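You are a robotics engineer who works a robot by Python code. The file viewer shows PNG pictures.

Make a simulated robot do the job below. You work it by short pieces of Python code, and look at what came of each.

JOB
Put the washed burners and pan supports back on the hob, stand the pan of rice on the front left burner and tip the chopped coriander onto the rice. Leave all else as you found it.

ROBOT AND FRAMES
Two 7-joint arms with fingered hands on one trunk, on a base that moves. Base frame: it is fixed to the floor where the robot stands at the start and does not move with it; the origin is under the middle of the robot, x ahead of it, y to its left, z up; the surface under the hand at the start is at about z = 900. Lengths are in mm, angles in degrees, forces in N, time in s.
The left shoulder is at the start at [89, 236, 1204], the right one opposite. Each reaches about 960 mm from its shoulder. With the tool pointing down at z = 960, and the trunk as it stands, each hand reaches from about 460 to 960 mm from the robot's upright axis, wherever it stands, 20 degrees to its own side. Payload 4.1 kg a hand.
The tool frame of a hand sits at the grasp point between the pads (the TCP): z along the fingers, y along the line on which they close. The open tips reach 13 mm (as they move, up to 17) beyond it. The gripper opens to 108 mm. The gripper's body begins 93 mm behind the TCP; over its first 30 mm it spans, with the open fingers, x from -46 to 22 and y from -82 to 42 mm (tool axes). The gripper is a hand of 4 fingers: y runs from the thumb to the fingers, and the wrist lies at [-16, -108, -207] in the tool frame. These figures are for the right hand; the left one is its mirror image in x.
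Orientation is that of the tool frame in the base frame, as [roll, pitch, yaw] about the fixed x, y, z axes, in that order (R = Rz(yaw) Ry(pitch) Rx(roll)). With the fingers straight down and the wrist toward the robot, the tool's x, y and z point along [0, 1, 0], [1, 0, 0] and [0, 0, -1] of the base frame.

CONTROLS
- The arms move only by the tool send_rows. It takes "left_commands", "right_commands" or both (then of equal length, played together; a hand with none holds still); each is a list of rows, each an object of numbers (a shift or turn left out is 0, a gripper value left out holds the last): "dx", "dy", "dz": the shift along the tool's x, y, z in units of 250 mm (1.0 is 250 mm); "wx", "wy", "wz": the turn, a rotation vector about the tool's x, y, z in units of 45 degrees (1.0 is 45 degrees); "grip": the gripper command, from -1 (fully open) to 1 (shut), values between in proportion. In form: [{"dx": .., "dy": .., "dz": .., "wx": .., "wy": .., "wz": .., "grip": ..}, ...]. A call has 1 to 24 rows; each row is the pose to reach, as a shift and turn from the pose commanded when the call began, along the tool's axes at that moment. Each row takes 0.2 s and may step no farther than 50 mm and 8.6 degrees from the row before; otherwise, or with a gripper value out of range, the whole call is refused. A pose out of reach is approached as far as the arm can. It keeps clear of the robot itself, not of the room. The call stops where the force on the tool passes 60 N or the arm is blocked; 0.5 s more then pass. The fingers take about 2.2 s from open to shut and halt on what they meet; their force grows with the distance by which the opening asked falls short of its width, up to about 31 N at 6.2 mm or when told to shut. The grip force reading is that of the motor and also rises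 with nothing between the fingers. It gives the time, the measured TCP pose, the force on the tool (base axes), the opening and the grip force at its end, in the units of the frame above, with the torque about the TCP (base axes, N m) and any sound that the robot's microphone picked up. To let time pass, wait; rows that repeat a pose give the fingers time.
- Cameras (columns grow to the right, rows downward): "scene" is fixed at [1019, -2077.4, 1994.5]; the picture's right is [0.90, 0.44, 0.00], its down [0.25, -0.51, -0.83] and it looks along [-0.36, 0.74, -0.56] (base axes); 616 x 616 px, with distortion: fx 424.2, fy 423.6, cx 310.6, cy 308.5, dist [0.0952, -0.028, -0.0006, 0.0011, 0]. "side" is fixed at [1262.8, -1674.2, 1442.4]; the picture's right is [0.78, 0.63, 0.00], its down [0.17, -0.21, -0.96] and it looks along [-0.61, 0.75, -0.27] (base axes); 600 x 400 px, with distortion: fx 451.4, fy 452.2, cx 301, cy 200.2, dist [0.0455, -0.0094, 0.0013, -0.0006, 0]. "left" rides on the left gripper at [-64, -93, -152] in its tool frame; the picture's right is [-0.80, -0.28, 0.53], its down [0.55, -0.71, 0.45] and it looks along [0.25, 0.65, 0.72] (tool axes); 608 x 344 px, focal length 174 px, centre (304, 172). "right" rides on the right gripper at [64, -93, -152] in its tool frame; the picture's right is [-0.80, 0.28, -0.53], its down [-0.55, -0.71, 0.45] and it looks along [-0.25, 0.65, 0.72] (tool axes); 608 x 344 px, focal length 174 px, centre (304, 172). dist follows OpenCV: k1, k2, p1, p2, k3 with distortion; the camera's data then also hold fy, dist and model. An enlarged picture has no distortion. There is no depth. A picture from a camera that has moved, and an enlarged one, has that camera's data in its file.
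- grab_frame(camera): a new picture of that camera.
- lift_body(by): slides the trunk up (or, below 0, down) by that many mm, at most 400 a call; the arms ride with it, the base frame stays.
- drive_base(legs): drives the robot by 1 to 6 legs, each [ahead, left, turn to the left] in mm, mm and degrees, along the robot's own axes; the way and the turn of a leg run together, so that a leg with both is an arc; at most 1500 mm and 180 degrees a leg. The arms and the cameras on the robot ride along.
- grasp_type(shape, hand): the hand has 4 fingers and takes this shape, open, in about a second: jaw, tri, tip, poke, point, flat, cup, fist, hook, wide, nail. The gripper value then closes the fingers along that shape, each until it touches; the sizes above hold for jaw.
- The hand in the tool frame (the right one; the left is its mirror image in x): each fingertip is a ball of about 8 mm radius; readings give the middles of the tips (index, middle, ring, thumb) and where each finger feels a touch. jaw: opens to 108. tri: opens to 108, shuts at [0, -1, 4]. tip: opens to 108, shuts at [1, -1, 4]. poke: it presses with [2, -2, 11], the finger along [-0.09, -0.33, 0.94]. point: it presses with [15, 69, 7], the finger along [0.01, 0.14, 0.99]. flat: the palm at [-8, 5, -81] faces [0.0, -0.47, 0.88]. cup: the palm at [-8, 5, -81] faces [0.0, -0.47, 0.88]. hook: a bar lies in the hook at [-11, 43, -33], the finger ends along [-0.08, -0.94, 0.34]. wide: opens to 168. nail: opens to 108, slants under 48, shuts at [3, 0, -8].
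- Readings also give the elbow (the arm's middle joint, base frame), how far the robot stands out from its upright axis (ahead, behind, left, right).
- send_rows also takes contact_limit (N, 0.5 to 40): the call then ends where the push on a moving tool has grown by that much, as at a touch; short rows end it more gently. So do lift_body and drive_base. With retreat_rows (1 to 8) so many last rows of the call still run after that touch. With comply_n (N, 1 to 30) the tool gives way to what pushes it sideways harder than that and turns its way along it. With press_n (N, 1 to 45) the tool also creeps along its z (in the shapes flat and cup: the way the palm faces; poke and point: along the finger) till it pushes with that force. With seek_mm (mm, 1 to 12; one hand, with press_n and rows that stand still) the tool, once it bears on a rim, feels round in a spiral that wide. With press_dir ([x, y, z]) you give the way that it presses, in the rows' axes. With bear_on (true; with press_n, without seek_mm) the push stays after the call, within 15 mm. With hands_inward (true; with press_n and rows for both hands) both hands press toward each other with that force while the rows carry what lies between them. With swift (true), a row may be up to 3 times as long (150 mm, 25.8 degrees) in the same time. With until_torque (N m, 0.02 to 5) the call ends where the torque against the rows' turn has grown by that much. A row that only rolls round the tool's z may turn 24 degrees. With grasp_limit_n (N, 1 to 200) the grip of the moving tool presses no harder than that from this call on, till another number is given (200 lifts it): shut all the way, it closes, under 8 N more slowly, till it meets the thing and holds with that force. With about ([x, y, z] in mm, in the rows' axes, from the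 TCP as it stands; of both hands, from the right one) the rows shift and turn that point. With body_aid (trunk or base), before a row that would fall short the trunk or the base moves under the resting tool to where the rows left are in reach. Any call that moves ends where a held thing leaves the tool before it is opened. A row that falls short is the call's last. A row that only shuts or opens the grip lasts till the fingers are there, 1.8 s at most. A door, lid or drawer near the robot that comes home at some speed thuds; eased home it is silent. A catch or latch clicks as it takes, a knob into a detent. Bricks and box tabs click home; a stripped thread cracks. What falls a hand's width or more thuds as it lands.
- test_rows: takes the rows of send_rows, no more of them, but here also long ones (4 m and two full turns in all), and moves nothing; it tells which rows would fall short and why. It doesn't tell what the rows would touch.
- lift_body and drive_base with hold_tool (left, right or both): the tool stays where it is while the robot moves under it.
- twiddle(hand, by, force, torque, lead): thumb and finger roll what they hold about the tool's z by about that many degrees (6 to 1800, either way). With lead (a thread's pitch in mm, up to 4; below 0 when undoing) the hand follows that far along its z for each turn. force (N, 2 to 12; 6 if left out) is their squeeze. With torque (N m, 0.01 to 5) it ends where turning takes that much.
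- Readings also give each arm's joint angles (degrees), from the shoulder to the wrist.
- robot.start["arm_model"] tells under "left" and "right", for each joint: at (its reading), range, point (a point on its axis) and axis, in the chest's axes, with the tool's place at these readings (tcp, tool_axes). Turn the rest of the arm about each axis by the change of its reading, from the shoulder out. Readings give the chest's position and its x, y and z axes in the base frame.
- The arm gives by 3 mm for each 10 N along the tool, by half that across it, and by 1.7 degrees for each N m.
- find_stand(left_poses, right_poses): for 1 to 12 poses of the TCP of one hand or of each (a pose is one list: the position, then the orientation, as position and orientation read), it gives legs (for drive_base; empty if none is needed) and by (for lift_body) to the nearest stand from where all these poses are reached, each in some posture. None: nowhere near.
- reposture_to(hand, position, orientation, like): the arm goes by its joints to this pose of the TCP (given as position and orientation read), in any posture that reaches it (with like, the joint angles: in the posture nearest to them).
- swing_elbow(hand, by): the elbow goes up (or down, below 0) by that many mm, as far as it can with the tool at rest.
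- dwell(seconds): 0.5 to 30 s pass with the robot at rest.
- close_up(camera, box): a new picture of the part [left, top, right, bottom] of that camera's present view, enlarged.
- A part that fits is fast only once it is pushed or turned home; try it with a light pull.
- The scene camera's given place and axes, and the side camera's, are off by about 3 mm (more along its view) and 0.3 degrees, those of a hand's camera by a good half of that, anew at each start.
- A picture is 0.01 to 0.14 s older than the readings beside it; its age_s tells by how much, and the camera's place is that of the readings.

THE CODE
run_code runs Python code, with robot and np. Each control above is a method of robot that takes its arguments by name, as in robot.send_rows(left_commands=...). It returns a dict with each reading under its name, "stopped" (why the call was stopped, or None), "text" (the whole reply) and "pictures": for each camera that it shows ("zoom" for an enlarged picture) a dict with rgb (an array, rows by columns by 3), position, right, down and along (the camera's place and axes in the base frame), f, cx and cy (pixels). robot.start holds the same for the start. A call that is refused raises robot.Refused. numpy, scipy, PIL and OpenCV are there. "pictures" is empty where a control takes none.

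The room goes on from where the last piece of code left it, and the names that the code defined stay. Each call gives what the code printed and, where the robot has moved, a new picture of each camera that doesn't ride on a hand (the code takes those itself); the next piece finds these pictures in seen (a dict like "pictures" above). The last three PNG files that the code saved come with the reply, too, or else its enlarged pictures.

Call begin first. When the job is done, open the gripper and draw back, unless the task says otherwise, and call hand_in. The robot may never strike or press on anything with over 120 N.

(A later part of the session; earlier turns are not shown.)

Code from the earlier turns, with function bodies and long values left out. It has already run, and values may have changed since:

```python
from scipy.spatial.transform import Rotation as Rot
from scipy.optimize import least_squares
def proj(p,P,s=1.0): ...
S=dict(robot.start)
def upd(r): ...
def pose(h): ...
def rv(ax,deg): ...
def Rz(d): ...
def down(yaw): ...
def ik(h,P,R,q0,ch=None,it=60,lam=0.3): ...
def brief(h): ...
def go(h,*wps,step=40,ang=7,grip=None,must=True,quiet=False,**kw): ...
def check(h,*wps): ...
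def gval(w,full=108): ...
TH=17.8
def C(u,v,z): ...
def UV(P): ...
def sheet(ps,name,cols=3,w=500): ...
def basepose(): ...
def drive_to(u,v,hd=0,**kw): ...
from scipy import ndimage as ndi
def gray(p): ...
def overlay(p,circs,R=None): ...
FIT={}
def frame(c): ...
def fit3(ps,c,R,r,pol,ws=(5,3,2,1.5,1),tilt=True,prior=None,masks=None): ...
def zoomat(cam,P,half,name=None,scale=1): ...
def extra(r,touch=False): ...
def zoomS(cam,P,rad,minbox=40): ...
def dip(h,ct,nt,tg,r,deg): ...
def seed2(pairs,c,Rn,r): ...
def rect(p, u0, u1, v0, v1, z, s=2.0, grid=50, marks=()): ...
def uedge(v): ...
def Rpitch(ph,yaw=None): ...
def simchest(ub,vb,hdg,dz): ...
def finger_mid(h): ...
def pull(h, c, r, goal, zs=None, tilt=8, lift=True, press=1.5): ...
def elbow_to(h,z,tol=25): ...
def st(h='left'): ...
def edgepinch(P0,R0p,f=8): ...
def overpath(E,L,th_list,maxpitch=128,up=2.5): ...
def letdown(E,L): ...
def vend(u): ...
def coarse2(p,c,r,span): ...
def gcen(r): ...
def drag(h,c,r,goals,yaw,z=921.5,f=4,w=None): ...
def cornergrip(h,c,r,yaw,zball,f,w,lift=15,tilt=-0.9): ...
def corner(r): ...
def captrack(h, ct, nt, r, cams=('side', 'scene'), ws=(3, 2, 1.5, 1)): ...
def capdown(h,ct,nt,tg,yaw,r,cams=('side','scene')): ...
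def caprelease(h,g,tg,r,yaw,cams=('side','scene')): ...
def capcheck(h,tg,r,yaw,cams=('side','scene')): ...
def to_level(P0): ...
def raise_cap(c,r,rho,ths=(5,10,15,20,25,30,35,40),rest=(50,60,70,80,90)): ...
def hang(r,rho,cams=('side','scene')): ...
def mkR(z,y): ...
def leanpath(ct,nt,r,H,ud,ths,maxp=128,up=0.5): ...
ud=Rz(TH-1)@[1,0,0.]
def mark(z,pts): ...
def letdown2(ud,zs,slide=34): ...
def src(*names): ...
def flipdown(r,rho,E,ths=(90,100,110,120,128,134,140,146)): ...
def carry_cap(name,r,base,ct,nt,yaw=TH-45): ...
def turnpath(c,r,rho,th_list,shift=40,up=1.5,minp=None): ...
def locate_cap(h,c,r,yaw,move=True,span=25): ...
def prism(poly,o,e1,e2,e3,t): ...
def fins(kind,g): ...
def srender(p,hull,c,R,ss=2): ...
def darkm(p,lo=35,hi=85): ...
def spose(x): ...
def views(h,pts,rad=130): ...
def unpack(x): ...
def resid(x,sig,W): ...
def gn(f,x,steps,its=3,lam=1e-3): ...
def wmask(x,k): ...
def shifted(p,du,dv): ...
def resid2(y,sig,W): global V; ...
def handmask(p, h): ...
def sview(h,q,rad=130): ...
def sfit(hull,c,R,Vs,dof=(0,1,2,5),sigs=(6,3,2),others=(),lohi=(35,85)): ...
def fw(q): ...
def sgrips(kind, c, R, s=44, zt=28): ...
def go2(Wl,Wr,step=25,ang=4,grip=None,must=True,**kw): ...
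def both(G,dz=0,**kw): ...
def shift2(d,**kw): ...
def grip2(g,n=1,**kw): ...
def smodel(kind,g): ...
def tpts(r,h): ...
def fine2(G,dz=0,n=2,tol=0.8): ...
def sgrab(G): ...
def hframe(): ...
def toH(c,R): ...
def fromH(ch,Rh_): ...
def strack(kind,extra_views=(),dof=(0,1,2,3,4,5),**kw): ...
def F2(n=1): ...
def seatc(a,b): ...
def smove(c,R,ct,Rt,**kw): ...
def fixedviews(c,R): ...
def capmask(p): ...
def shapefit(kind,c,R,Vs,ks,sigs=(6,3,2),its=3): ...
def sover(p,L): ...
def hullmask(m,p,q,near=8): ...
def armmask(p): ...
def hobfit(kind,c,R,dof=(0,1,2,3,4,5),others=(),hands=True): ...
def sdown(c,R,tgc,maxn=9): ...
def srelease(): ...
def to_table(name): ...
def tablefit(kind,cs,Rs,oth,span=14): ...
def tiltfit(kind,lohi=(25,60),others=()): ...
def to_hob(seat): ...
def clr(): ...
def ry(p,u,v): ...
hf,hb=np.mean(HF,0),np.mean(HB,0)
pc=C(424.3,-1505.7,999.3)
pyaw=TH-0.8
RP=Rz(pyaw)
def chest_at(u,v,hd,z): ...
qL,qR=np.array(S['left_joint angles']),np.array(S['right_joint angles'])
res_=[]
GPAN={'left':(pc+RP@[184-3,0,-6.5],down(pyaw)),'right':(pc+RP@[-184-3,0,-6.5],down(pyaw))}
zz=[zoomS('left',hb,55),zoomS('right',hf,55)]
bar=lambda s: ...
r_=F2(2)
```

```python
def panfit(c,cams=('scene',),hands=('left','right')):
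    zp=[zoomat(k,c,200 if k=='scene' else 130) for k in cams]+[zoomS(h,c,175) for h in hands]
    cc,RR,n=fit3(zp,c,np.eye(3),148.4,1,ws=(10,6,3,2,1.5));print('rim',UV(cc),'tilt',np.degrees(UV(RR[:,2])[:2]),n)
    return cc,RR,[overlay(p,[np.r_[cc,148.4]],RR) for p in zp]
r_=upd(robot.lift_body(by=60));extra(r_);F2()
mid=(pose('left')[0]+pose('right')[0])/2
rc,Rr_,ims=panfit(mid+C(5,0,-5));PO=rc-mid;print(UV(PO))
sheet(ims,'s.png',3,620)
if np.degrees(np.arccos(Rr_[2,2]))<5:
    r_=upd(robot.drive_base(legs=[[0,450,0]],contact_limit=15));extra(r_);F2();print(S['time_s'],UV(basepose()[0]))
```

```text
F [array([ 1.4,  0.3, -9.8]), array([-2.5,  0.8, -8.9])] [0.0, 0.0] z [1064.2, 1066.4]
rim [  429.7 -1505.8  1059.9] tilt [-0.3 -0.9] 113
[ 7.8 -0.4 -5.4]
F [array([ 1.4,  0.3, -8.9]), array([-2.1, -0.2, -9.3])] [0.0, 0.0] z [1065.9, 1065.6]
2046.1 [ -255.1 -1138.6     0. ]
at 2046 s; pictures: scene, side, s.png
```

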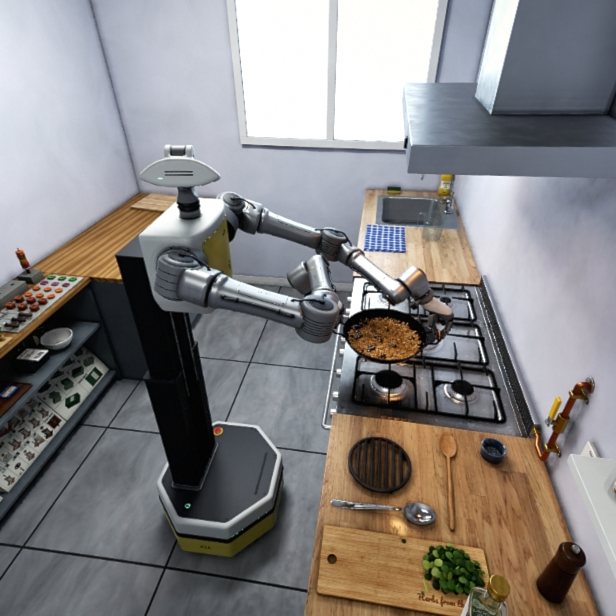

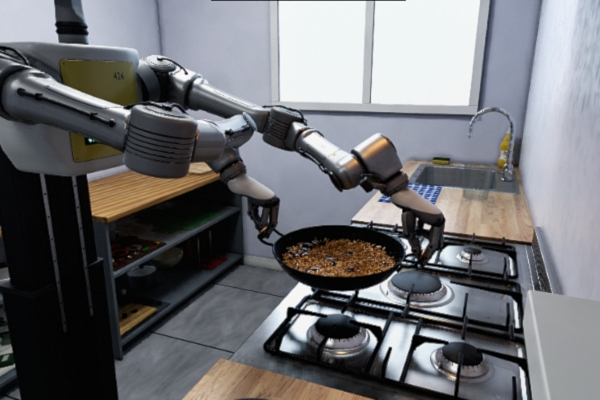

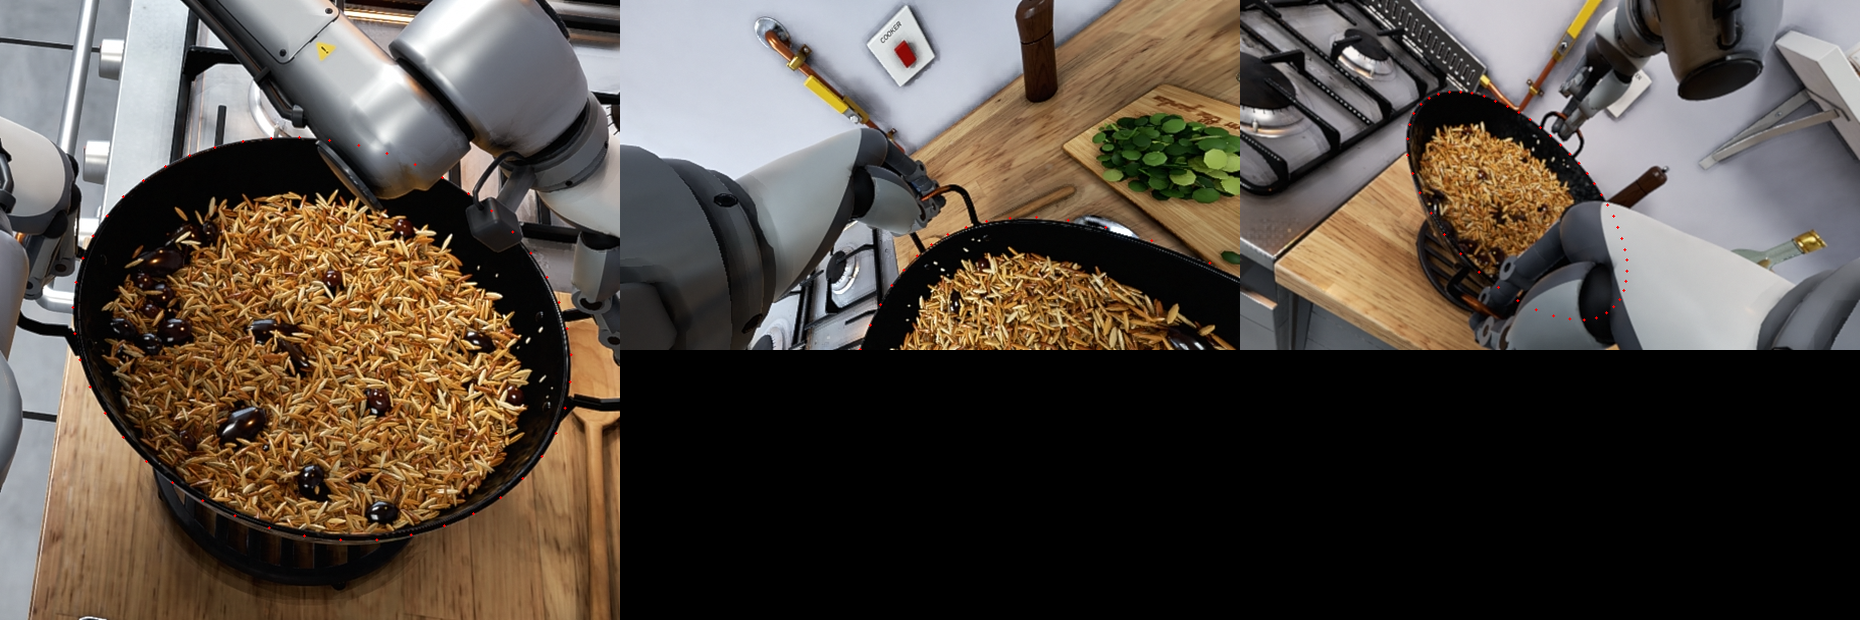

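```python
FLc=np.r_[(np.array(FIT['FL'][:2])+FIT['topFL'][:2])/2,939.]
def panpos(): return (pose('left')[0]+pose('right')[0])/2+PO
B,hd=basepose();d=Rz(-hd)@(FLc-panpos());print(d)
r_=upd(robot.drive_base(legs=[[float(d[0]),float(d[1]),0]],contact_limit=15));extra(r_);F2()
rc,Rr_,ims=panfit(panpos(),cams=('scene','side'));PO=rc-(pose('left')[0]+pose('right')[0])/2;print('off',UV(rc-FLc))
sheet(ims,'s.png',2,800)
```

```text
[  35.   469.5 -121.4]
F [array([ 1.1, -0.6, -9.4]), array([ -0.5,  -0. , -10.2])] [0.0, 0.0] z [1065.1, 1066.1]
rim [ 465.2 -581.8 1065.8] tilt [-0.5 -3.4] 58
off [ -1.8  13.3 126.8]
at 2057 s; pictures: scene, side, s.png
```

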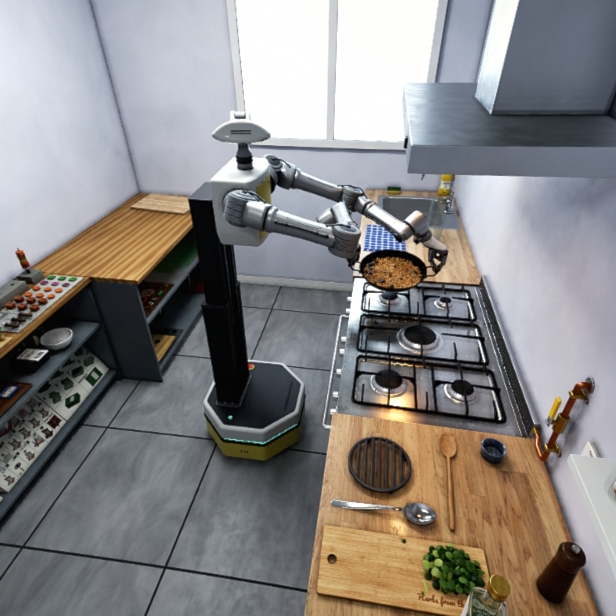

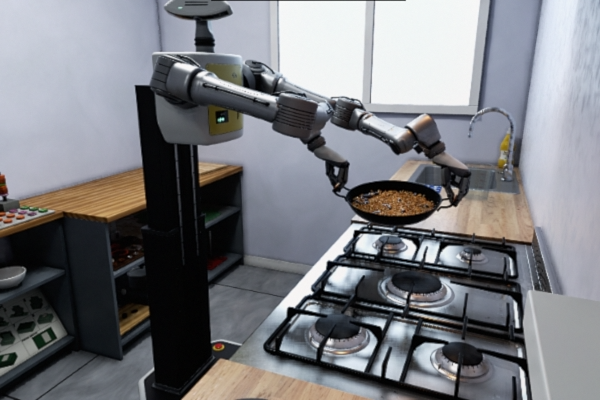

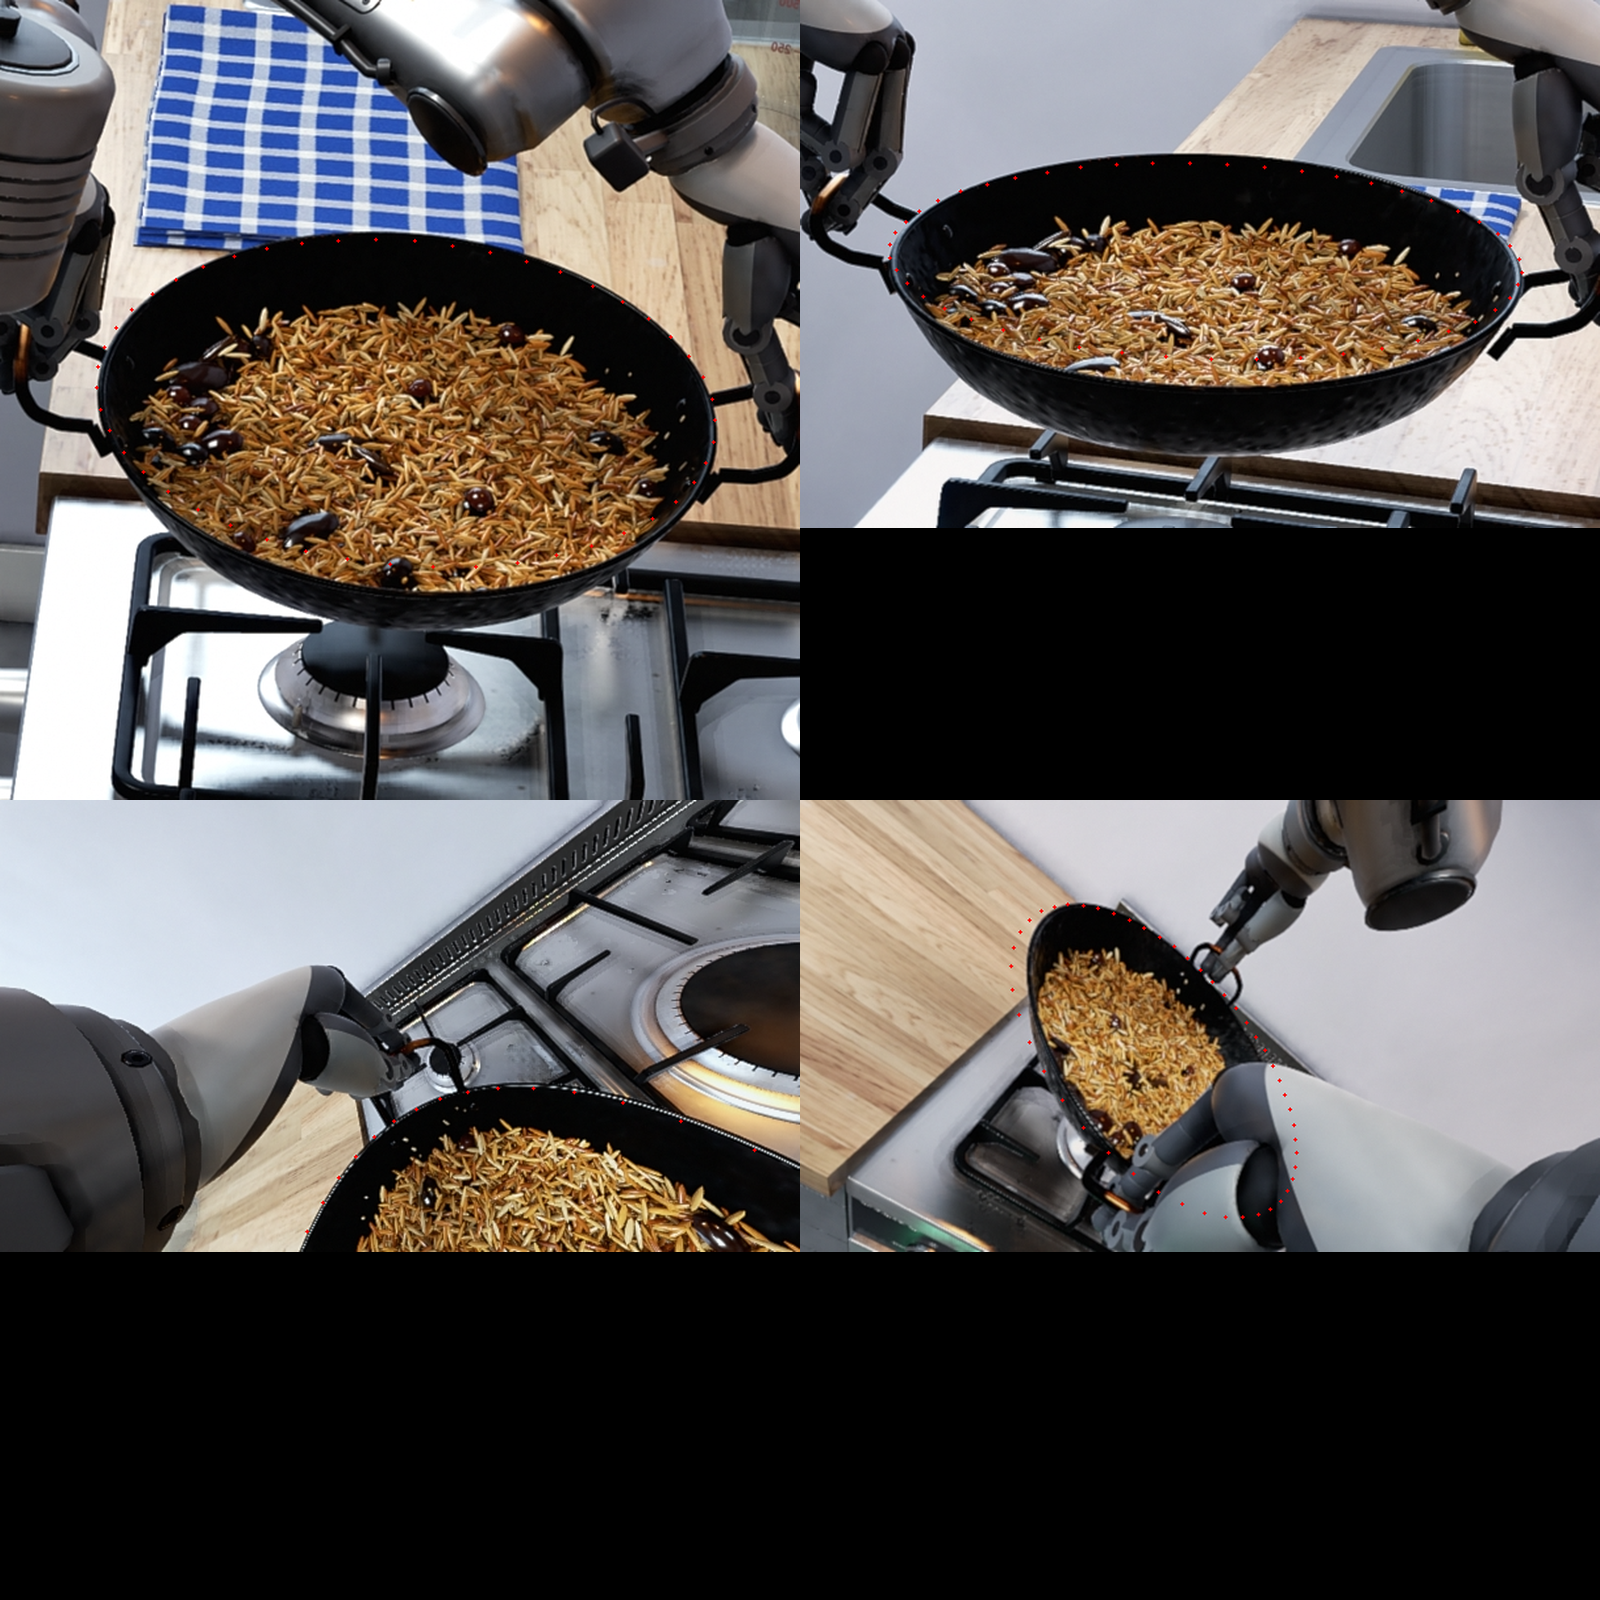

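```python
c0=panpos()-(PO-C(7.8,-0.4,-5.4));zs_=zoomat('scene',c0,200);zd_=zoomat('side',c0,130)
k1,k2=616/800,600/800
P1=np.array([(380,233),(420,594),(97,400),(718,440),(200,268),(600,285),(200,537),(620,560)])*k1
P2=(np.array([(1180,154),(1210,392),(890,262),(1522,285),(1000,180),(1400,183),(1000,358),(1400,367)])-[800,0])*k2
def rimfit(L,c0):
    def un(x): return c0+x[:3],Rot.from_rotvec([x[3]*0.01,x[4]*0.01,0]).as_matrix()
    a=np.linspace(0,2*np.pi,720);circ=148.8*np.stack([np.cos(a),np.sin(a),0*a],1)
    def f(x):
        c,R=un(x);o=[]
        for p,uv in L: q=proj(p,c+circ@R.T);o+=list(np.linalg.norm(uv[:,None]-q[None],axis=2).min(1))
        return np.array(o)
    s=least_squares(f,np.zeros(5),diff_step=None,x_scale=1,method='trf',jac='3-point');c,R=un(s.x);print('rim',UV(c),'tilt',np.degrees(UV(R[:,2])[:2]),np.abs(s.fun).round(1));return c,R
rc,Rr_=rimfit([(zs_,P1),(zd_,P2)],c0);print(UV(c0))
cc,RR,n=fit3([zs_,zd_,zoomS('right',rc,175)],rc,Rr_,148.4,1,ws=(2,1.5));print(UV(cc),np.degrees(UV(RR[:,2])[:2]),n)
for h in GPAN: print(h,S[h+'_fingertips'],S[h+'_wrist_torque'],UV(pose(h)[0]))
sheet([overlay(p,[np.r_[rc,148.4]],Rr_) for p in(zs_,zd_,zoomS('right',rc,175),zoomS('left',rc,175))],'s.png',2,800)
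```

```text
rim [ 466.4 -585.4 1061.7] tilt [-0.8 -7.1] [0.6 1.2 0.4 0.5 0.3 0.6 0.3 1.2 1.  1.4 0.8 0.5 0.4 0.1 0.3 1.6]
[ 468.9 -585.  1060.2]
[ 466.5 -586.  1061.8] [-0.4 -7.4] 110
left [[-9.6, 8.8, 5.2], [9.5, -1.8, 0.5], [27.0, -4.8, -71.2], [-3.9, 4.6, -0.3]] [-0.04, 0.04, -0.01] [ 644.7 -588.9 1065.1]
right [[8.8, 4.8, 3.6], [-10.1, -2.9, 3.3], [-26.9, -4.9, -71.5], [3.0, 1.2, 0.5]] [-0.02, 0.01, 0.03] [ 277.5 -580.4 1066.1]
at 2057 s; pictures: s.png
```

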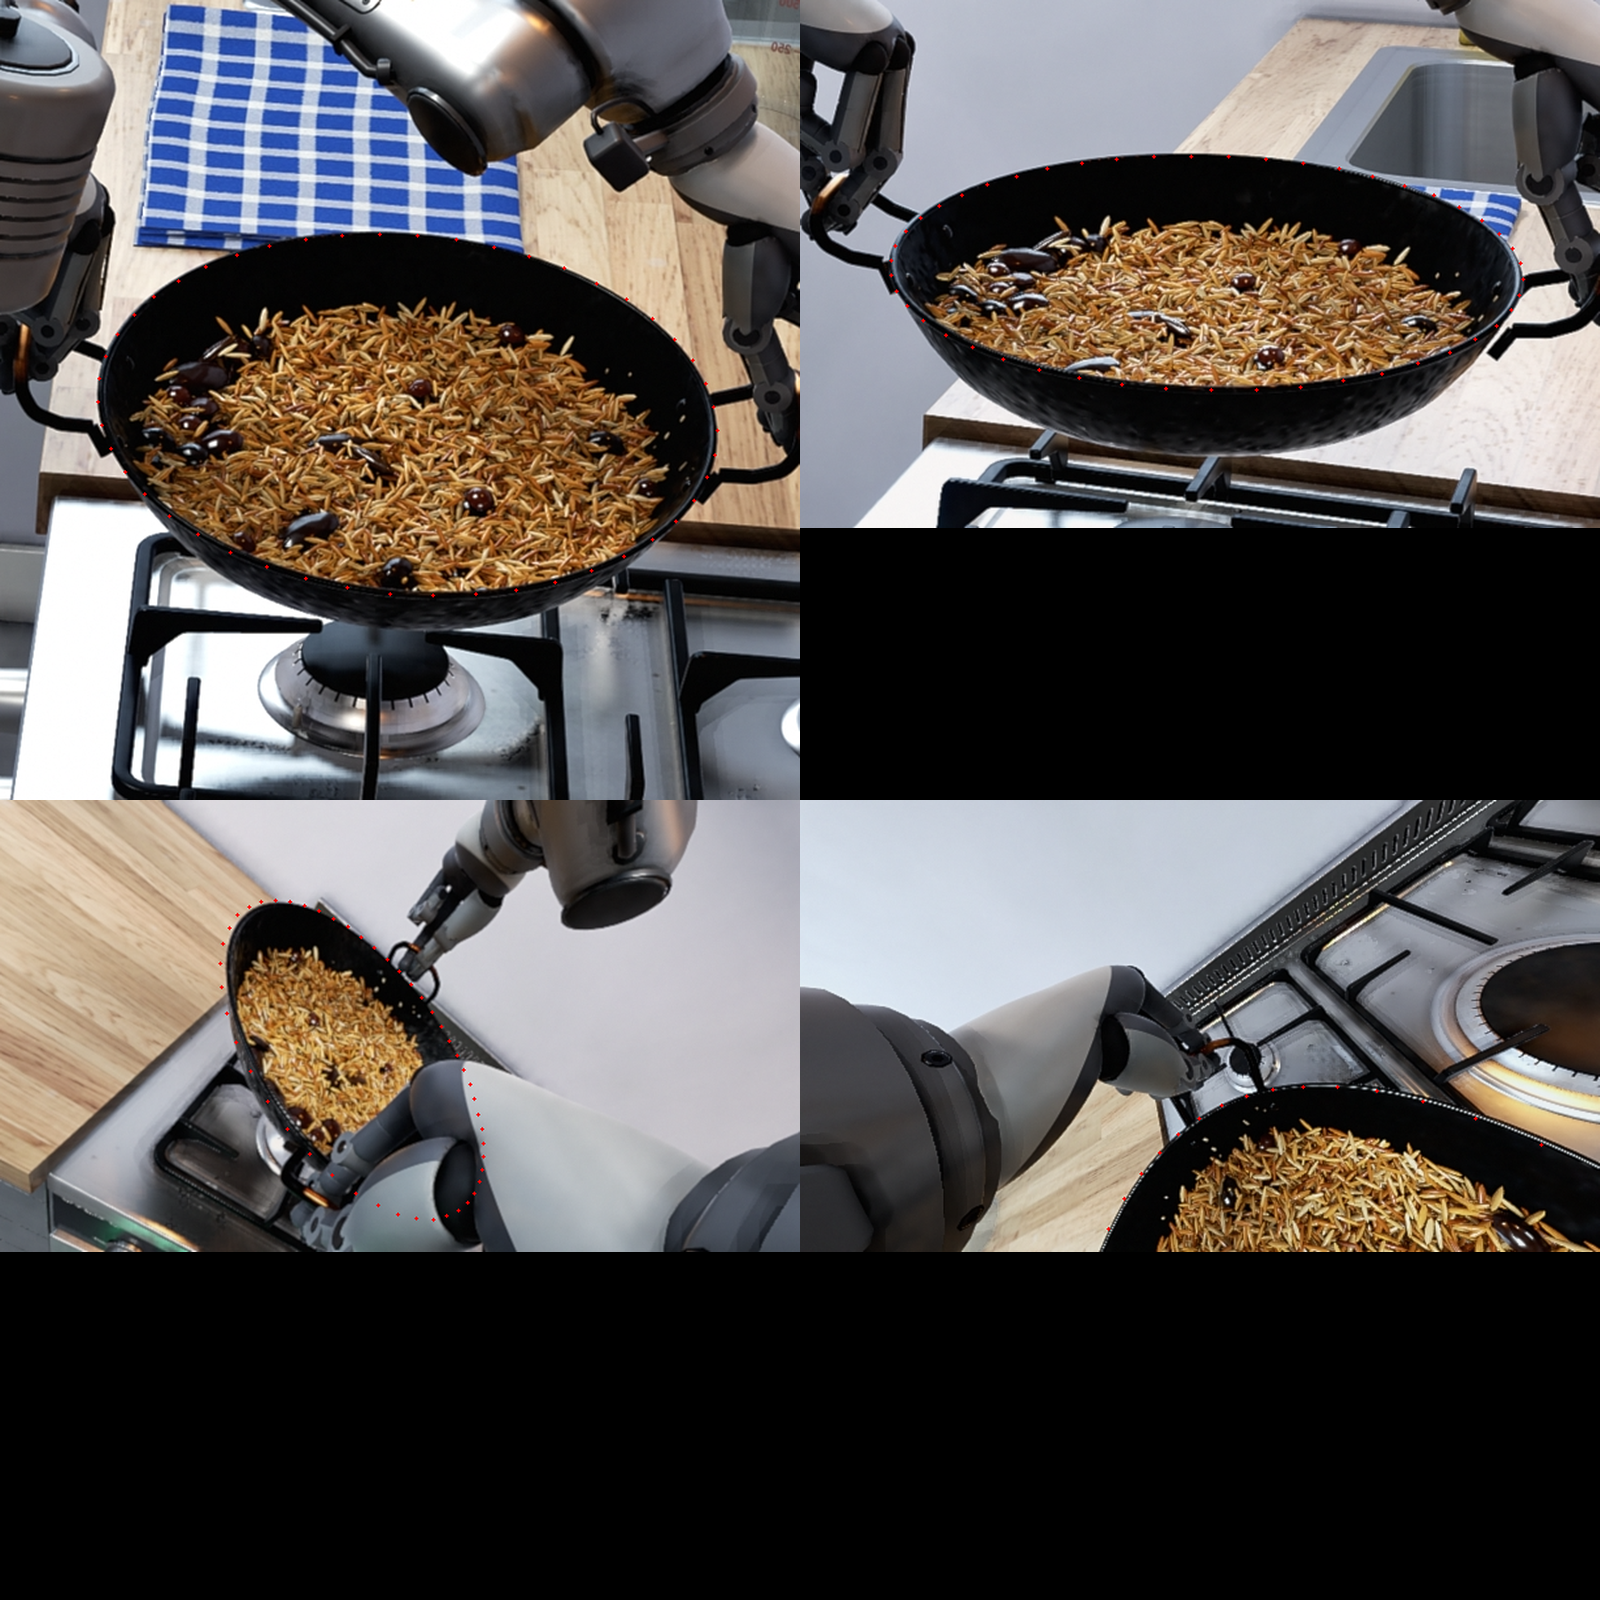

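```python
def panfit2(c,R):
    zs_=zoomat('scene',c,200);zd_=zoomat('side',c,130);Vs=[zs_,zd_];best=[]
    gs=[gray(p) for p in Vs];a=np.linspace(0,2*np.pi,120,endpoint=False);dirs=np.stack([np.cos(a),np.sin(a),0*a],1)
    for roll in np.arange(-8,8.1,1):
      for dv in np.arange(-8,8.1,2):
        for dz in np.arange(-8,8.1,2):
            RR=rv(ud,roll)@R;cc=c+C(0,dv,dz);s=0
            for p,g in zip(Vs,gs):
                d=dirs@RR.T;uv=proj(p,cc+148.4*d);cen=proj(p,cc[None])[0];n=uv-cen;n/=np.linalg.norm(n,axis=1)[:,None]
                f=lambda q:ndi.map_coordinates(g,[q[:,1],q[:,0]],order=1,mode='nearest')
                far=(d@(p['position']-cc))<0.3*np.linalg.norm(p['position']-cc)
                s+=np.clip(f(uv+3*n)-f(uv-3*n),-60,60)[far].sum()+np.clip(f(uv-9*n)-f(uv+1*n),-40,40)[~far].sum()*0.5
            best.append((s,cc,RR))
    s,cc,RR=max(best,key=lambda t:t[0]);cc,RR,n=fit3(Vs,cc,RR,148.4,1,ws=(3,2,1.5));print('rim',UV(cc),'tilt',np.degrees(UV(RR[:,2])[:2]),n)
    return cc,RR,[overlay(p,[np.r_[cc,148.4]],RR) for p in Vs]
def pmove(c,ct,D,**kw): return go2(*[[(ct+D@(pose(h)[0]-c),D@pose(h)[1])] for h in('left','right')],**kw)
rc,Rr_=cc,RR;D=rv(ud,-6)
pmove(rc,np.r_[FLc[:2],rc[2]-25],D,step=4,ang=0.8)
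rc,Rr_,ims=panfit2(np.r_[FLc[:2],rc[2]-25],D@Rr_);F2();print('off',UV(rc-FLc))
sheet(ims,'s.png',2,800)
```

```text
rim [ 465.6 -592.7 1037.9] tilt [-0.3 -3.4] 93
F [array([ 1.7, -0.2, -8.9]), array([-2.2, -0.3, -9.7])] [0.0, 0.0] z [1039.7, 1040.2]
off [-1.5  2.4 98.9]
at 2060 s; pictures: scene, side, s.png
```

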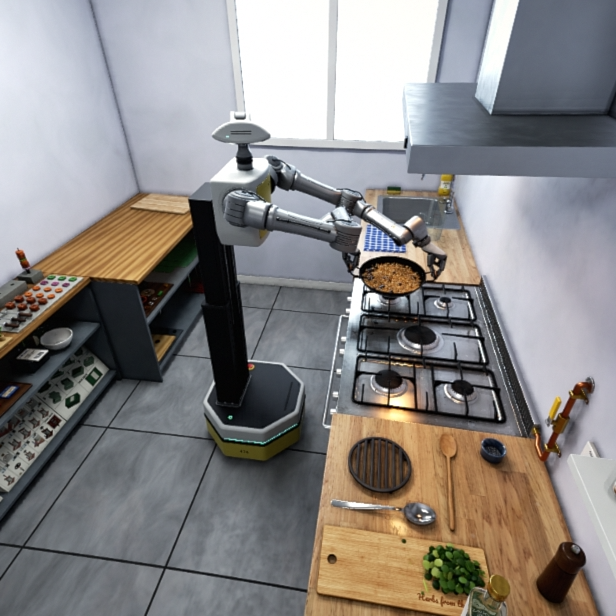

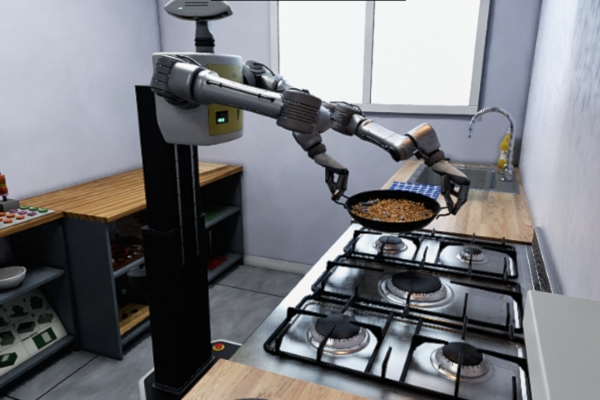

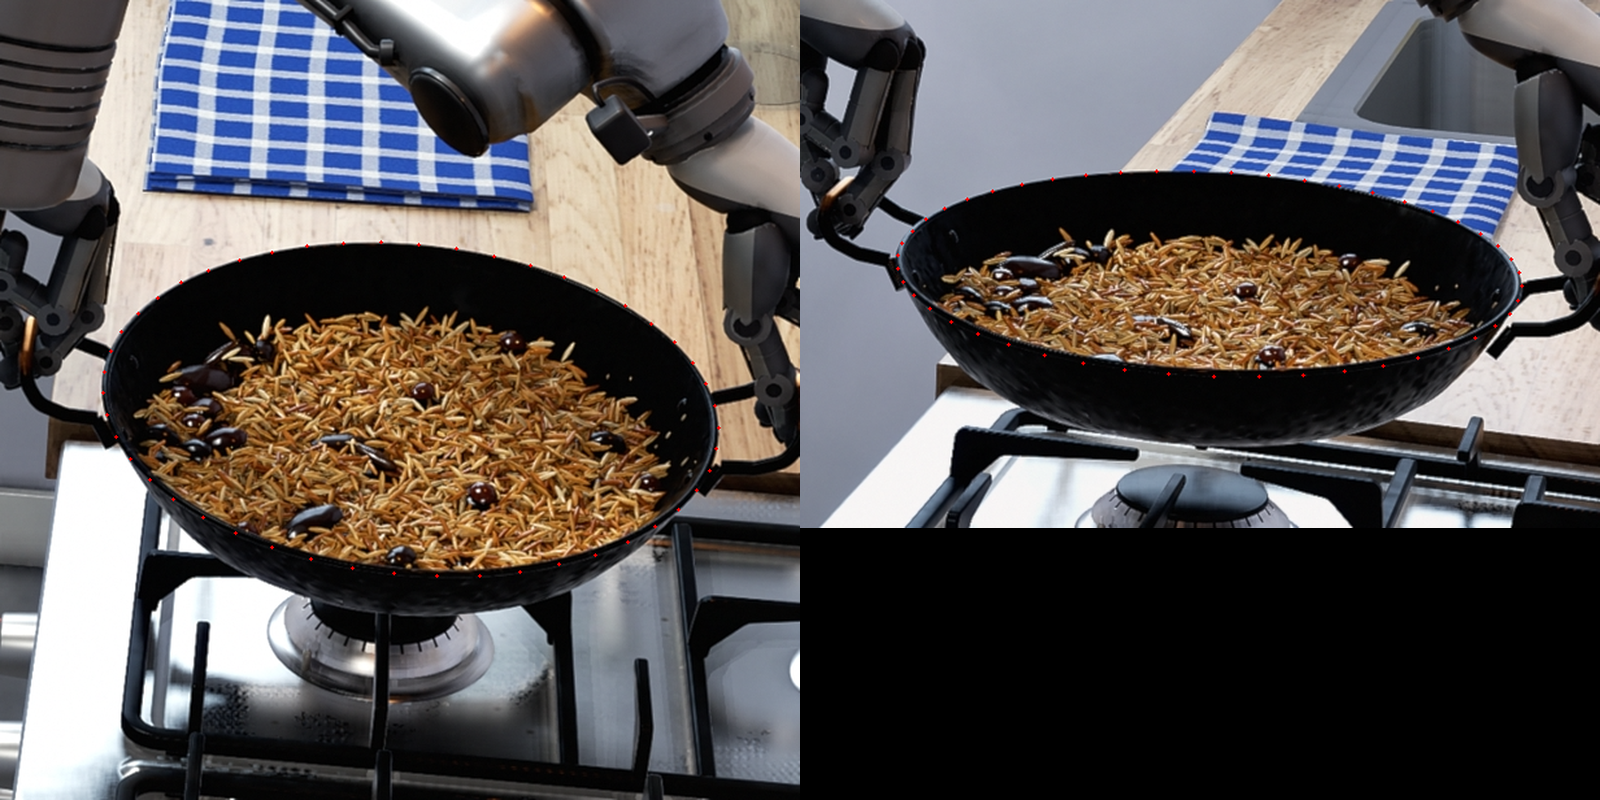

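```python
import inspect
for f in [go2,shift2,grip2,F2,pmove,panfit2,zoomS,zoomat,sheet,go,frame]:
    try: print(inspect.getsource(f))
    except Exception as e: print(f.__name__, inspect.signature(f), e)
print(rc, Rr_, FLc)
print(brief() if callable(brief) else brief)
```

```text
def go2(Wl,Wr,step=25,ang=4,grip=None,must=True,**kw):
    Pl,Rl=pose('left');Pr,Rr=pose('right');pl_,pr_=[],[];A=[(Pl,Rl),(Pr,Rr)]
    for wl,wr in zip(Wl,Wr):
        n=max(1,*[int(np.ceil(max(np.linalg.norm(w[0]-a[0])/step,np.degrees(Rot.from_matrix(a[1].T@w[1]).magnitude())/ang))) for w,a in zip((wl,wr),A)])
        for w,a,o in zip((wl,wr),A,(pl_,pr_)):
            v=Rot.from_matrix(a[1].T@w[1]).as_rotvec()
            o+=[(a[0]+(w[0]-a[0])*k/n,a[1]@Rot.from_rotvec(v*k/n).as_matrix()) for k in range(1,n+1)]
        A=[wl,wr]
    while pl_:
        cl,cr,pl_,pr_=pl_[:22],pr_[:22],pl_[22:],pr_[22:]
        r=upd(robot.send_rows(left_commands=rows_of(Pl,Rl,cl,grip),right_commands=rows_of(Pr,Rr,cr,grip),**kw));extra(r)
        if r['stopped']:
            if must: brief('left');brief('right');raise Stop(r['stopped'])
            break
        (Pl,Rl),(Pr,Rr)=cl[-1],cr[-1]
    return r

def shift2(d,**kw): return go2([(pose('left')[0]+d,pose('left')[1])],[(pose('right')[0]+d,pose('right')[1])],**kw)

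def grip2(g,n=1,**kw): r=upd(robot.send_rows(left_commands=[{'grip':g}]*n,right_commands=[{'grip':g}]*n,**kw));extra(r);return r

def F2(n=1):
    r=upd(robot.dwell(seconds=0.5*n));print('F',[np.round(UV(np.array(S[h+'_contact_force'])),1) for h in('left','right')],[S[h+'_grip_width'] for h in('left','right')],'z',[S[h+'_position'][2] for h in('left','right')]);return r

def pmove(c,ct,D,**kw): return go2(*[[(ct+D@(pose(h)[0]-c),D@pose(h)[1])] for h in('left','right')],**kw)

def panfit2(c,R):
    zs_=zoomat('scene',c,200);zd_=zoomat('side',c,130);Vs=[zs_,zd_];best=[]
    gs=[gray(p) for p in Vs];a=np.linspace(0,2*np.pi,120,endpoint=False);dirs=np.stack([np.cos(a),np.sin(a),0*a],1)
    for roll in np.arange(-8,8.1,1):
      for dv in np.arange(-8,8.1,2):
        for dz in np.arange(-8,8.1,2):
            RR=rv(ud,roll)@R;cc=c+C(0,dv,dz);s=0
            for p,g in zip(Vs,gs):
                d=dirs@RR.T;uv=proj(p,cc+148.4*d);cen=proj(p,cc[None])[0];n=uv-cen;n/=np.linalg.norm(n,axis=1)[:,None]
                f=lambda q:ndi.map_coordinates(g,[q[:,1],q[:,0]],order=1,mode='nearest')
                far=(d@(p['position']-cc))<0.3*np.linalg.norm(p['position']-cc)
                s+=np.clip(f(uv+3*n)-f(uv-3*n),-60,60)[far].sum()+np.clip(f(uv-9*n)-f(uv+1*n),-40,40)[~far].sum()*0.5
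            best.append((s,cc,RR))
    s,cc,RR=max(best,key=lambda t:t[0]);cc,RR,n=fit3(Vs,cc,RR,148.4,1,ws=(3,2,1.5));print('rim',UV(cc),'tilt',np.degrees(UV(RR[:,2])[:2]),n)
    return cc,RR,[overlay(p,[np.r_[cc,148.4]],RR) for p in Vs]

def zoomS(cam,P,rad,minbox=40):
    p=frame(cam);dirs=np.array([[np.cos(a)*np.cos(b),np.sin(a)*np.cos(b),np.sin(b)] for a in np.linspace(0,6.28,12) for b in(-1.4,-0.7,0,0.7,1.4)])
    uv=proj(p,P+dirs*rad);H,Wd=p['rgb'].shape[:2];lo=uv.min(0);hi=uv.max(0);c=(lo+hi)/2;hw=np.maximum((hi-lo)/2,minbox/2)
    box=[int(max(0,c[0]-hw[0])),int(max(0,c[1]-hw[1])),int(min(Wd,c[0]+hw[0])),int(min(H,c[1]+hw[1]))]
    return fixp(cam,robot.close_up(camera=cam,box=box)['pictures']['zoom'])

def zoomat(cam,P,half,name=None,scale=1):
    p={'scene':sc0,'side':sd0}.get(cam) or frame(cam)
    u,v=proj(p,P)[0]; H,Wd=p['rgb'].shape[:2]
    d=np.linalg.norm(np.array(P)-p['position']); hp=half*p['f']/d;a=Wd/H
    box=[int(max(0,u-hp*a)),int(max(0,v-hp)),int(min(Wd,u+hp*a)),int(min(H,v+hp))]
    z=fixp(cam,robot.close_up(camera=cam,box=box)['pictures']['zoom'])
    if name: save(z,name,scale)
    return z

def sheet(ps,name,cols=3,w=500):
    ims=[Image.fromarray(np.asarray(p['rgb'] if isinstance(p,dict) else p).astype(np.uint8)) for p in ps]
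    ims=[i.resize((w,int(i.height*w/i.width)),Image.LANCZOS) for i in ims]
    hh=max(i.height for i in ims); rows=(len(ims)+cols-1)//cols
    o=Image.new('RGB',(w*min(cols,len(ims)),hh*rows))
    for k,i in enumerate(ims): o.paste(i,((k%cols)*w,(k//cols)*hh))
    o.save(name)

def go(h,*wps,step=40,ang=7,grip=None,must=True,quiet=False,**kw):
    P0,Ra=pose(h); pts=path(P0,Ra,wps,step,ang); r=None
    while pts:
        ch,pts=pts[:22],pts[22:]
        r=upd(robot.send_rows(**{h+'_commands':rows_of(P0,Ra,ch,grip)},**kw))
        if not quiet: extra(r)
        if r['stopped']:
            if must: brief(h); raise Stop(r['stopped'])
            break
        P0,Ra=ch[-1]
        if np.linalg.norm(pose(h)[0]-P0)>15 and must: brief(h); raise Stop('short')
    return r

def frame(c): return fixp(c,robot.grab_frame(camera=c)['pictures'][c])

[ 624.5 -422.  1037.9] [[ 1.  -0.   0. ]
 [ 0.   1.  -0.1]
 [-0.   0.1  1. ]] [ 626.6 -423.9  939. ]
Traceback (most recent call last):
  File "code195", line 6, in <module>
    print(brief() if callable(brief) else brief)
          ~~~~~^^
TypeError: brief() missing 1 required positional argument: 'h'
at 2060 s; pictures: none, as the robot has not moved
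```

```python
brief('left');brief('right')
F2()
cc,RR,ov=panfit2(rc,Rr_)
sheet(ov+[frame('left'),frame('right')],'s.png',2,900)
```

```text
left P [ 796.8 -372.6 1039.7] O [-179.7    6.3  106.6] F [ 1.7  0.3 -8.9] T [0.01, 0.08, 0.03] w 0.0 gf 30.9 q [ 66  21 -65  57  43 -53  58]
right P [ 443.5 -476.8 1040.2] O [179.7   6.  106.5] F [-2.  -1.  -9.7] T [0.03, 0.02, 0.04] w 0.0 gf 30.7 q [  79   18  -85  106 -139   96  -77]
F [array([ 2.1, -0.4, -8.9]), array([-2.1,  0.4, -9.7])] [0.0, 0.0] z [1039.6, 1040.2]
rim [ 465.9 -595.6 1038.7] tilt [-0.2 -6.3] 78
at 2061 s; pictures: scene, side, s.png
```

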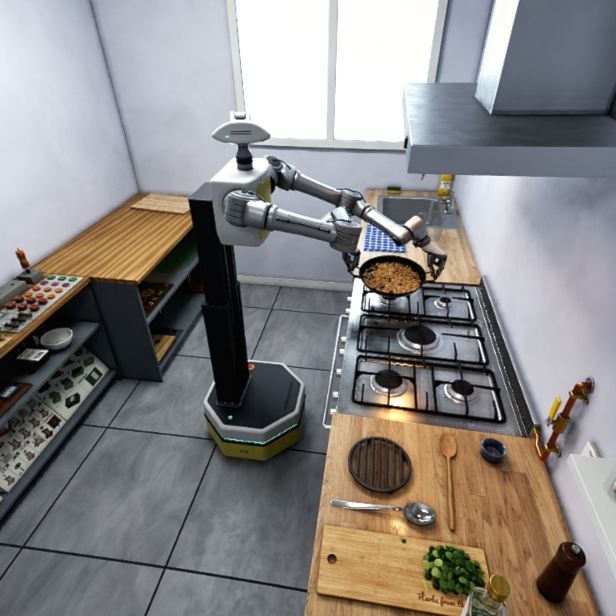

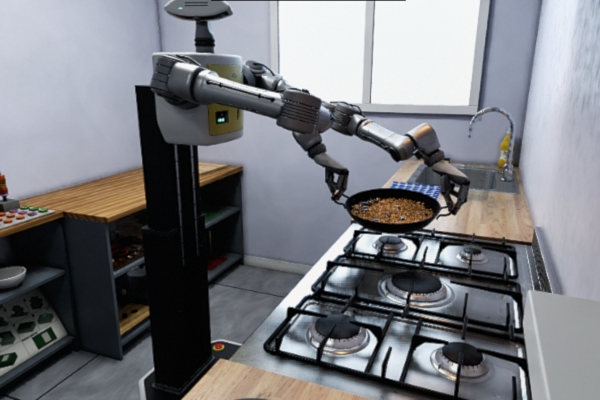

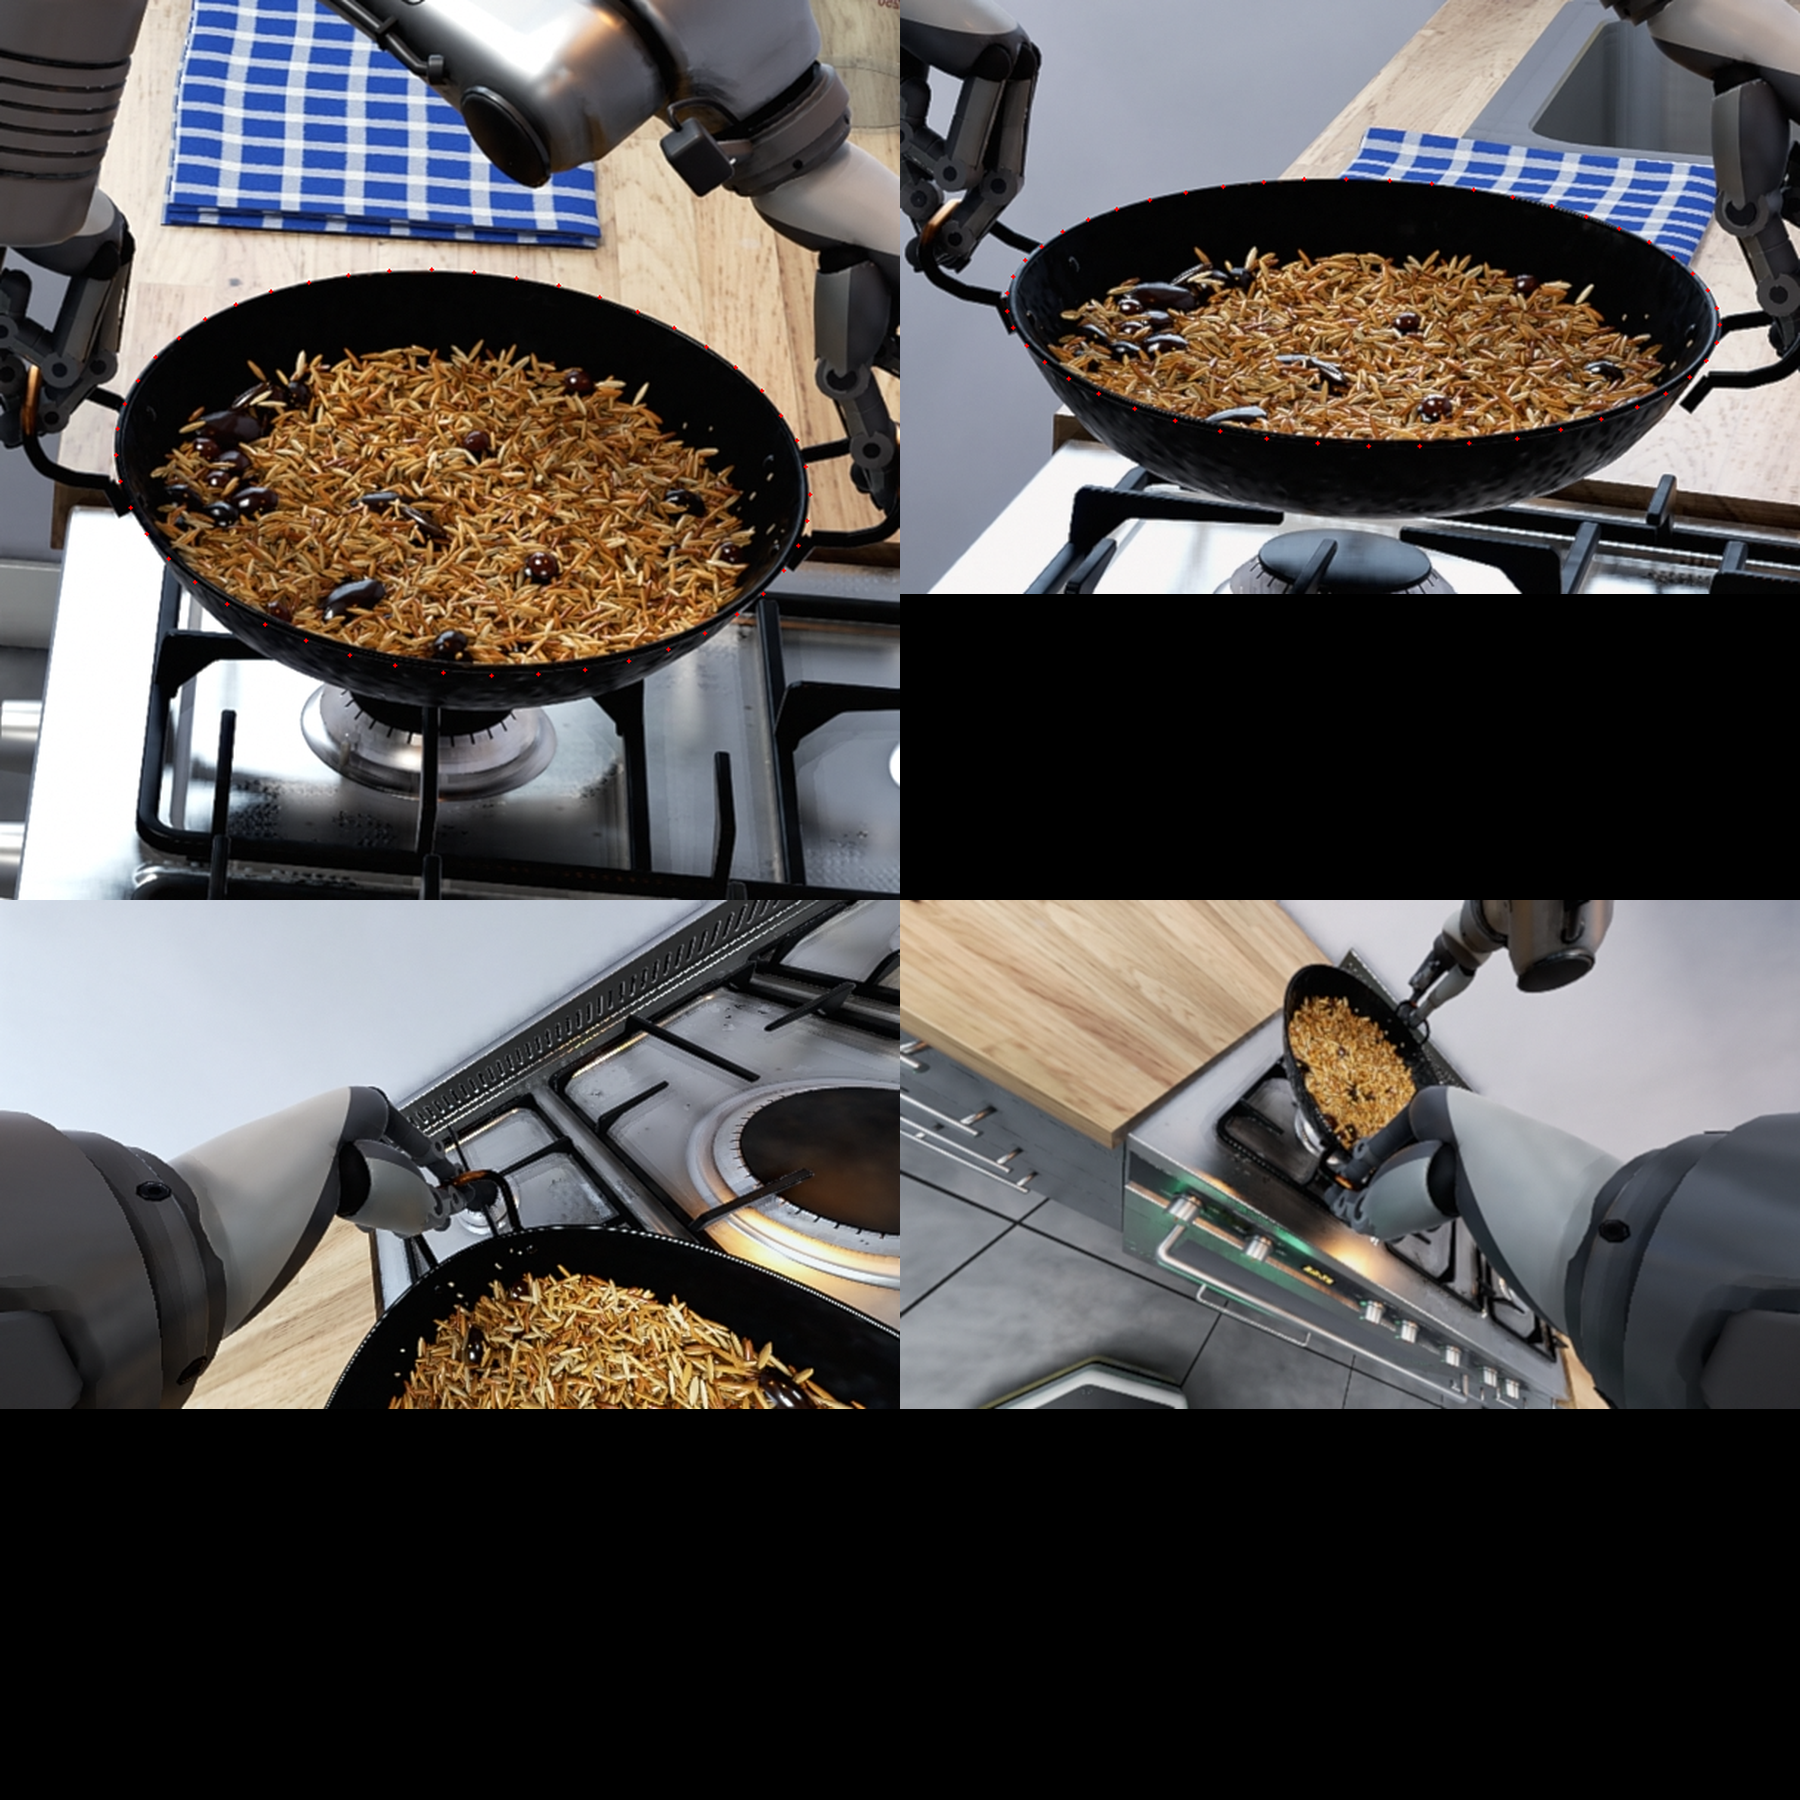

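```python
rc=C(465.8,-593.5,1038)
ct=C(466.5,-595,1015)
pmove(rc,ct,rv(ud,-2),step=5,ang=0.6)
F2()
for i in range(14):
    shift2(np.array([0,0,-2.5]),step=2.5)
    F2()
    fz=S['left_contact_force'][2]+S['right_contact_force'][2]
    if fz>-15: break
zs=zoomat('side',FLc+[0,0,40],130);zz=zoomat('scene',FLc+[0,0,40],200)
sheet([zs,zz],'s.png',2,950)
```

```text
F [array([ 4.3, -1.5, -9.4]), array([-4.1,  0.2, -9.8])] [0.0, 0.0] z [1016.1, 1018.7]
F [array([ 2.5, -0.5, -8.5]), array([-3.1,  0.9, -9.4])] [0.0, 0.0] z [1014.5, 1015.9]
F [array([-0.6, -0.2, -9.1]), array([ 1. ,  0.2, -9.4])] [0.0, 0.0] z [1012.5, 1011.9]
F [array([ 2.5, -0.5, -9.1]), array([-2.7, -0.5, -9.2])] [0.0, 0.0] z [1010.2, 1008.8]
F [array([ 0.9, -0.1, -9.3]), array([-1.2, -0.1, -9.7])] [0.0, 0.0] z [1007.5, 1006.9]
F [array([ 1.9, -0.8, -9.1]), array([-1.3, -0.1, -8.6])] [0.0, 0.0] z [1006.2, 1004.0]
F [array([ 1.6, -0.2, -9.5]), array([-1.2,  0.3, -8.3])] [0.0, 0.0] z [1001.8, 1001.8]
F [array([-0.4,  0.5, -9.4]), array([-1.1,  0.6, -9.2])] [0.0, 0.0] z [999.1, 999.2]
F [array([ 2.1,  0.4, -8.2]), array([-1.7,  0.8, -8.4])] [0.0, 0.0] z [997.1, 997.4]
F [array([ 2.8, -0.1, -8.6]), array([-2.3,  0.5, -9.4])] [0.0, 0.0] z [993.8, 994.9]
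F [array([ 1.8,  0.3, -7.1]), array([-2.6,  1.4, -6.6])] [0.0, 0.0] z [992.5, 993.6]
at 2076 s; pictures: scene, side, s.png
```

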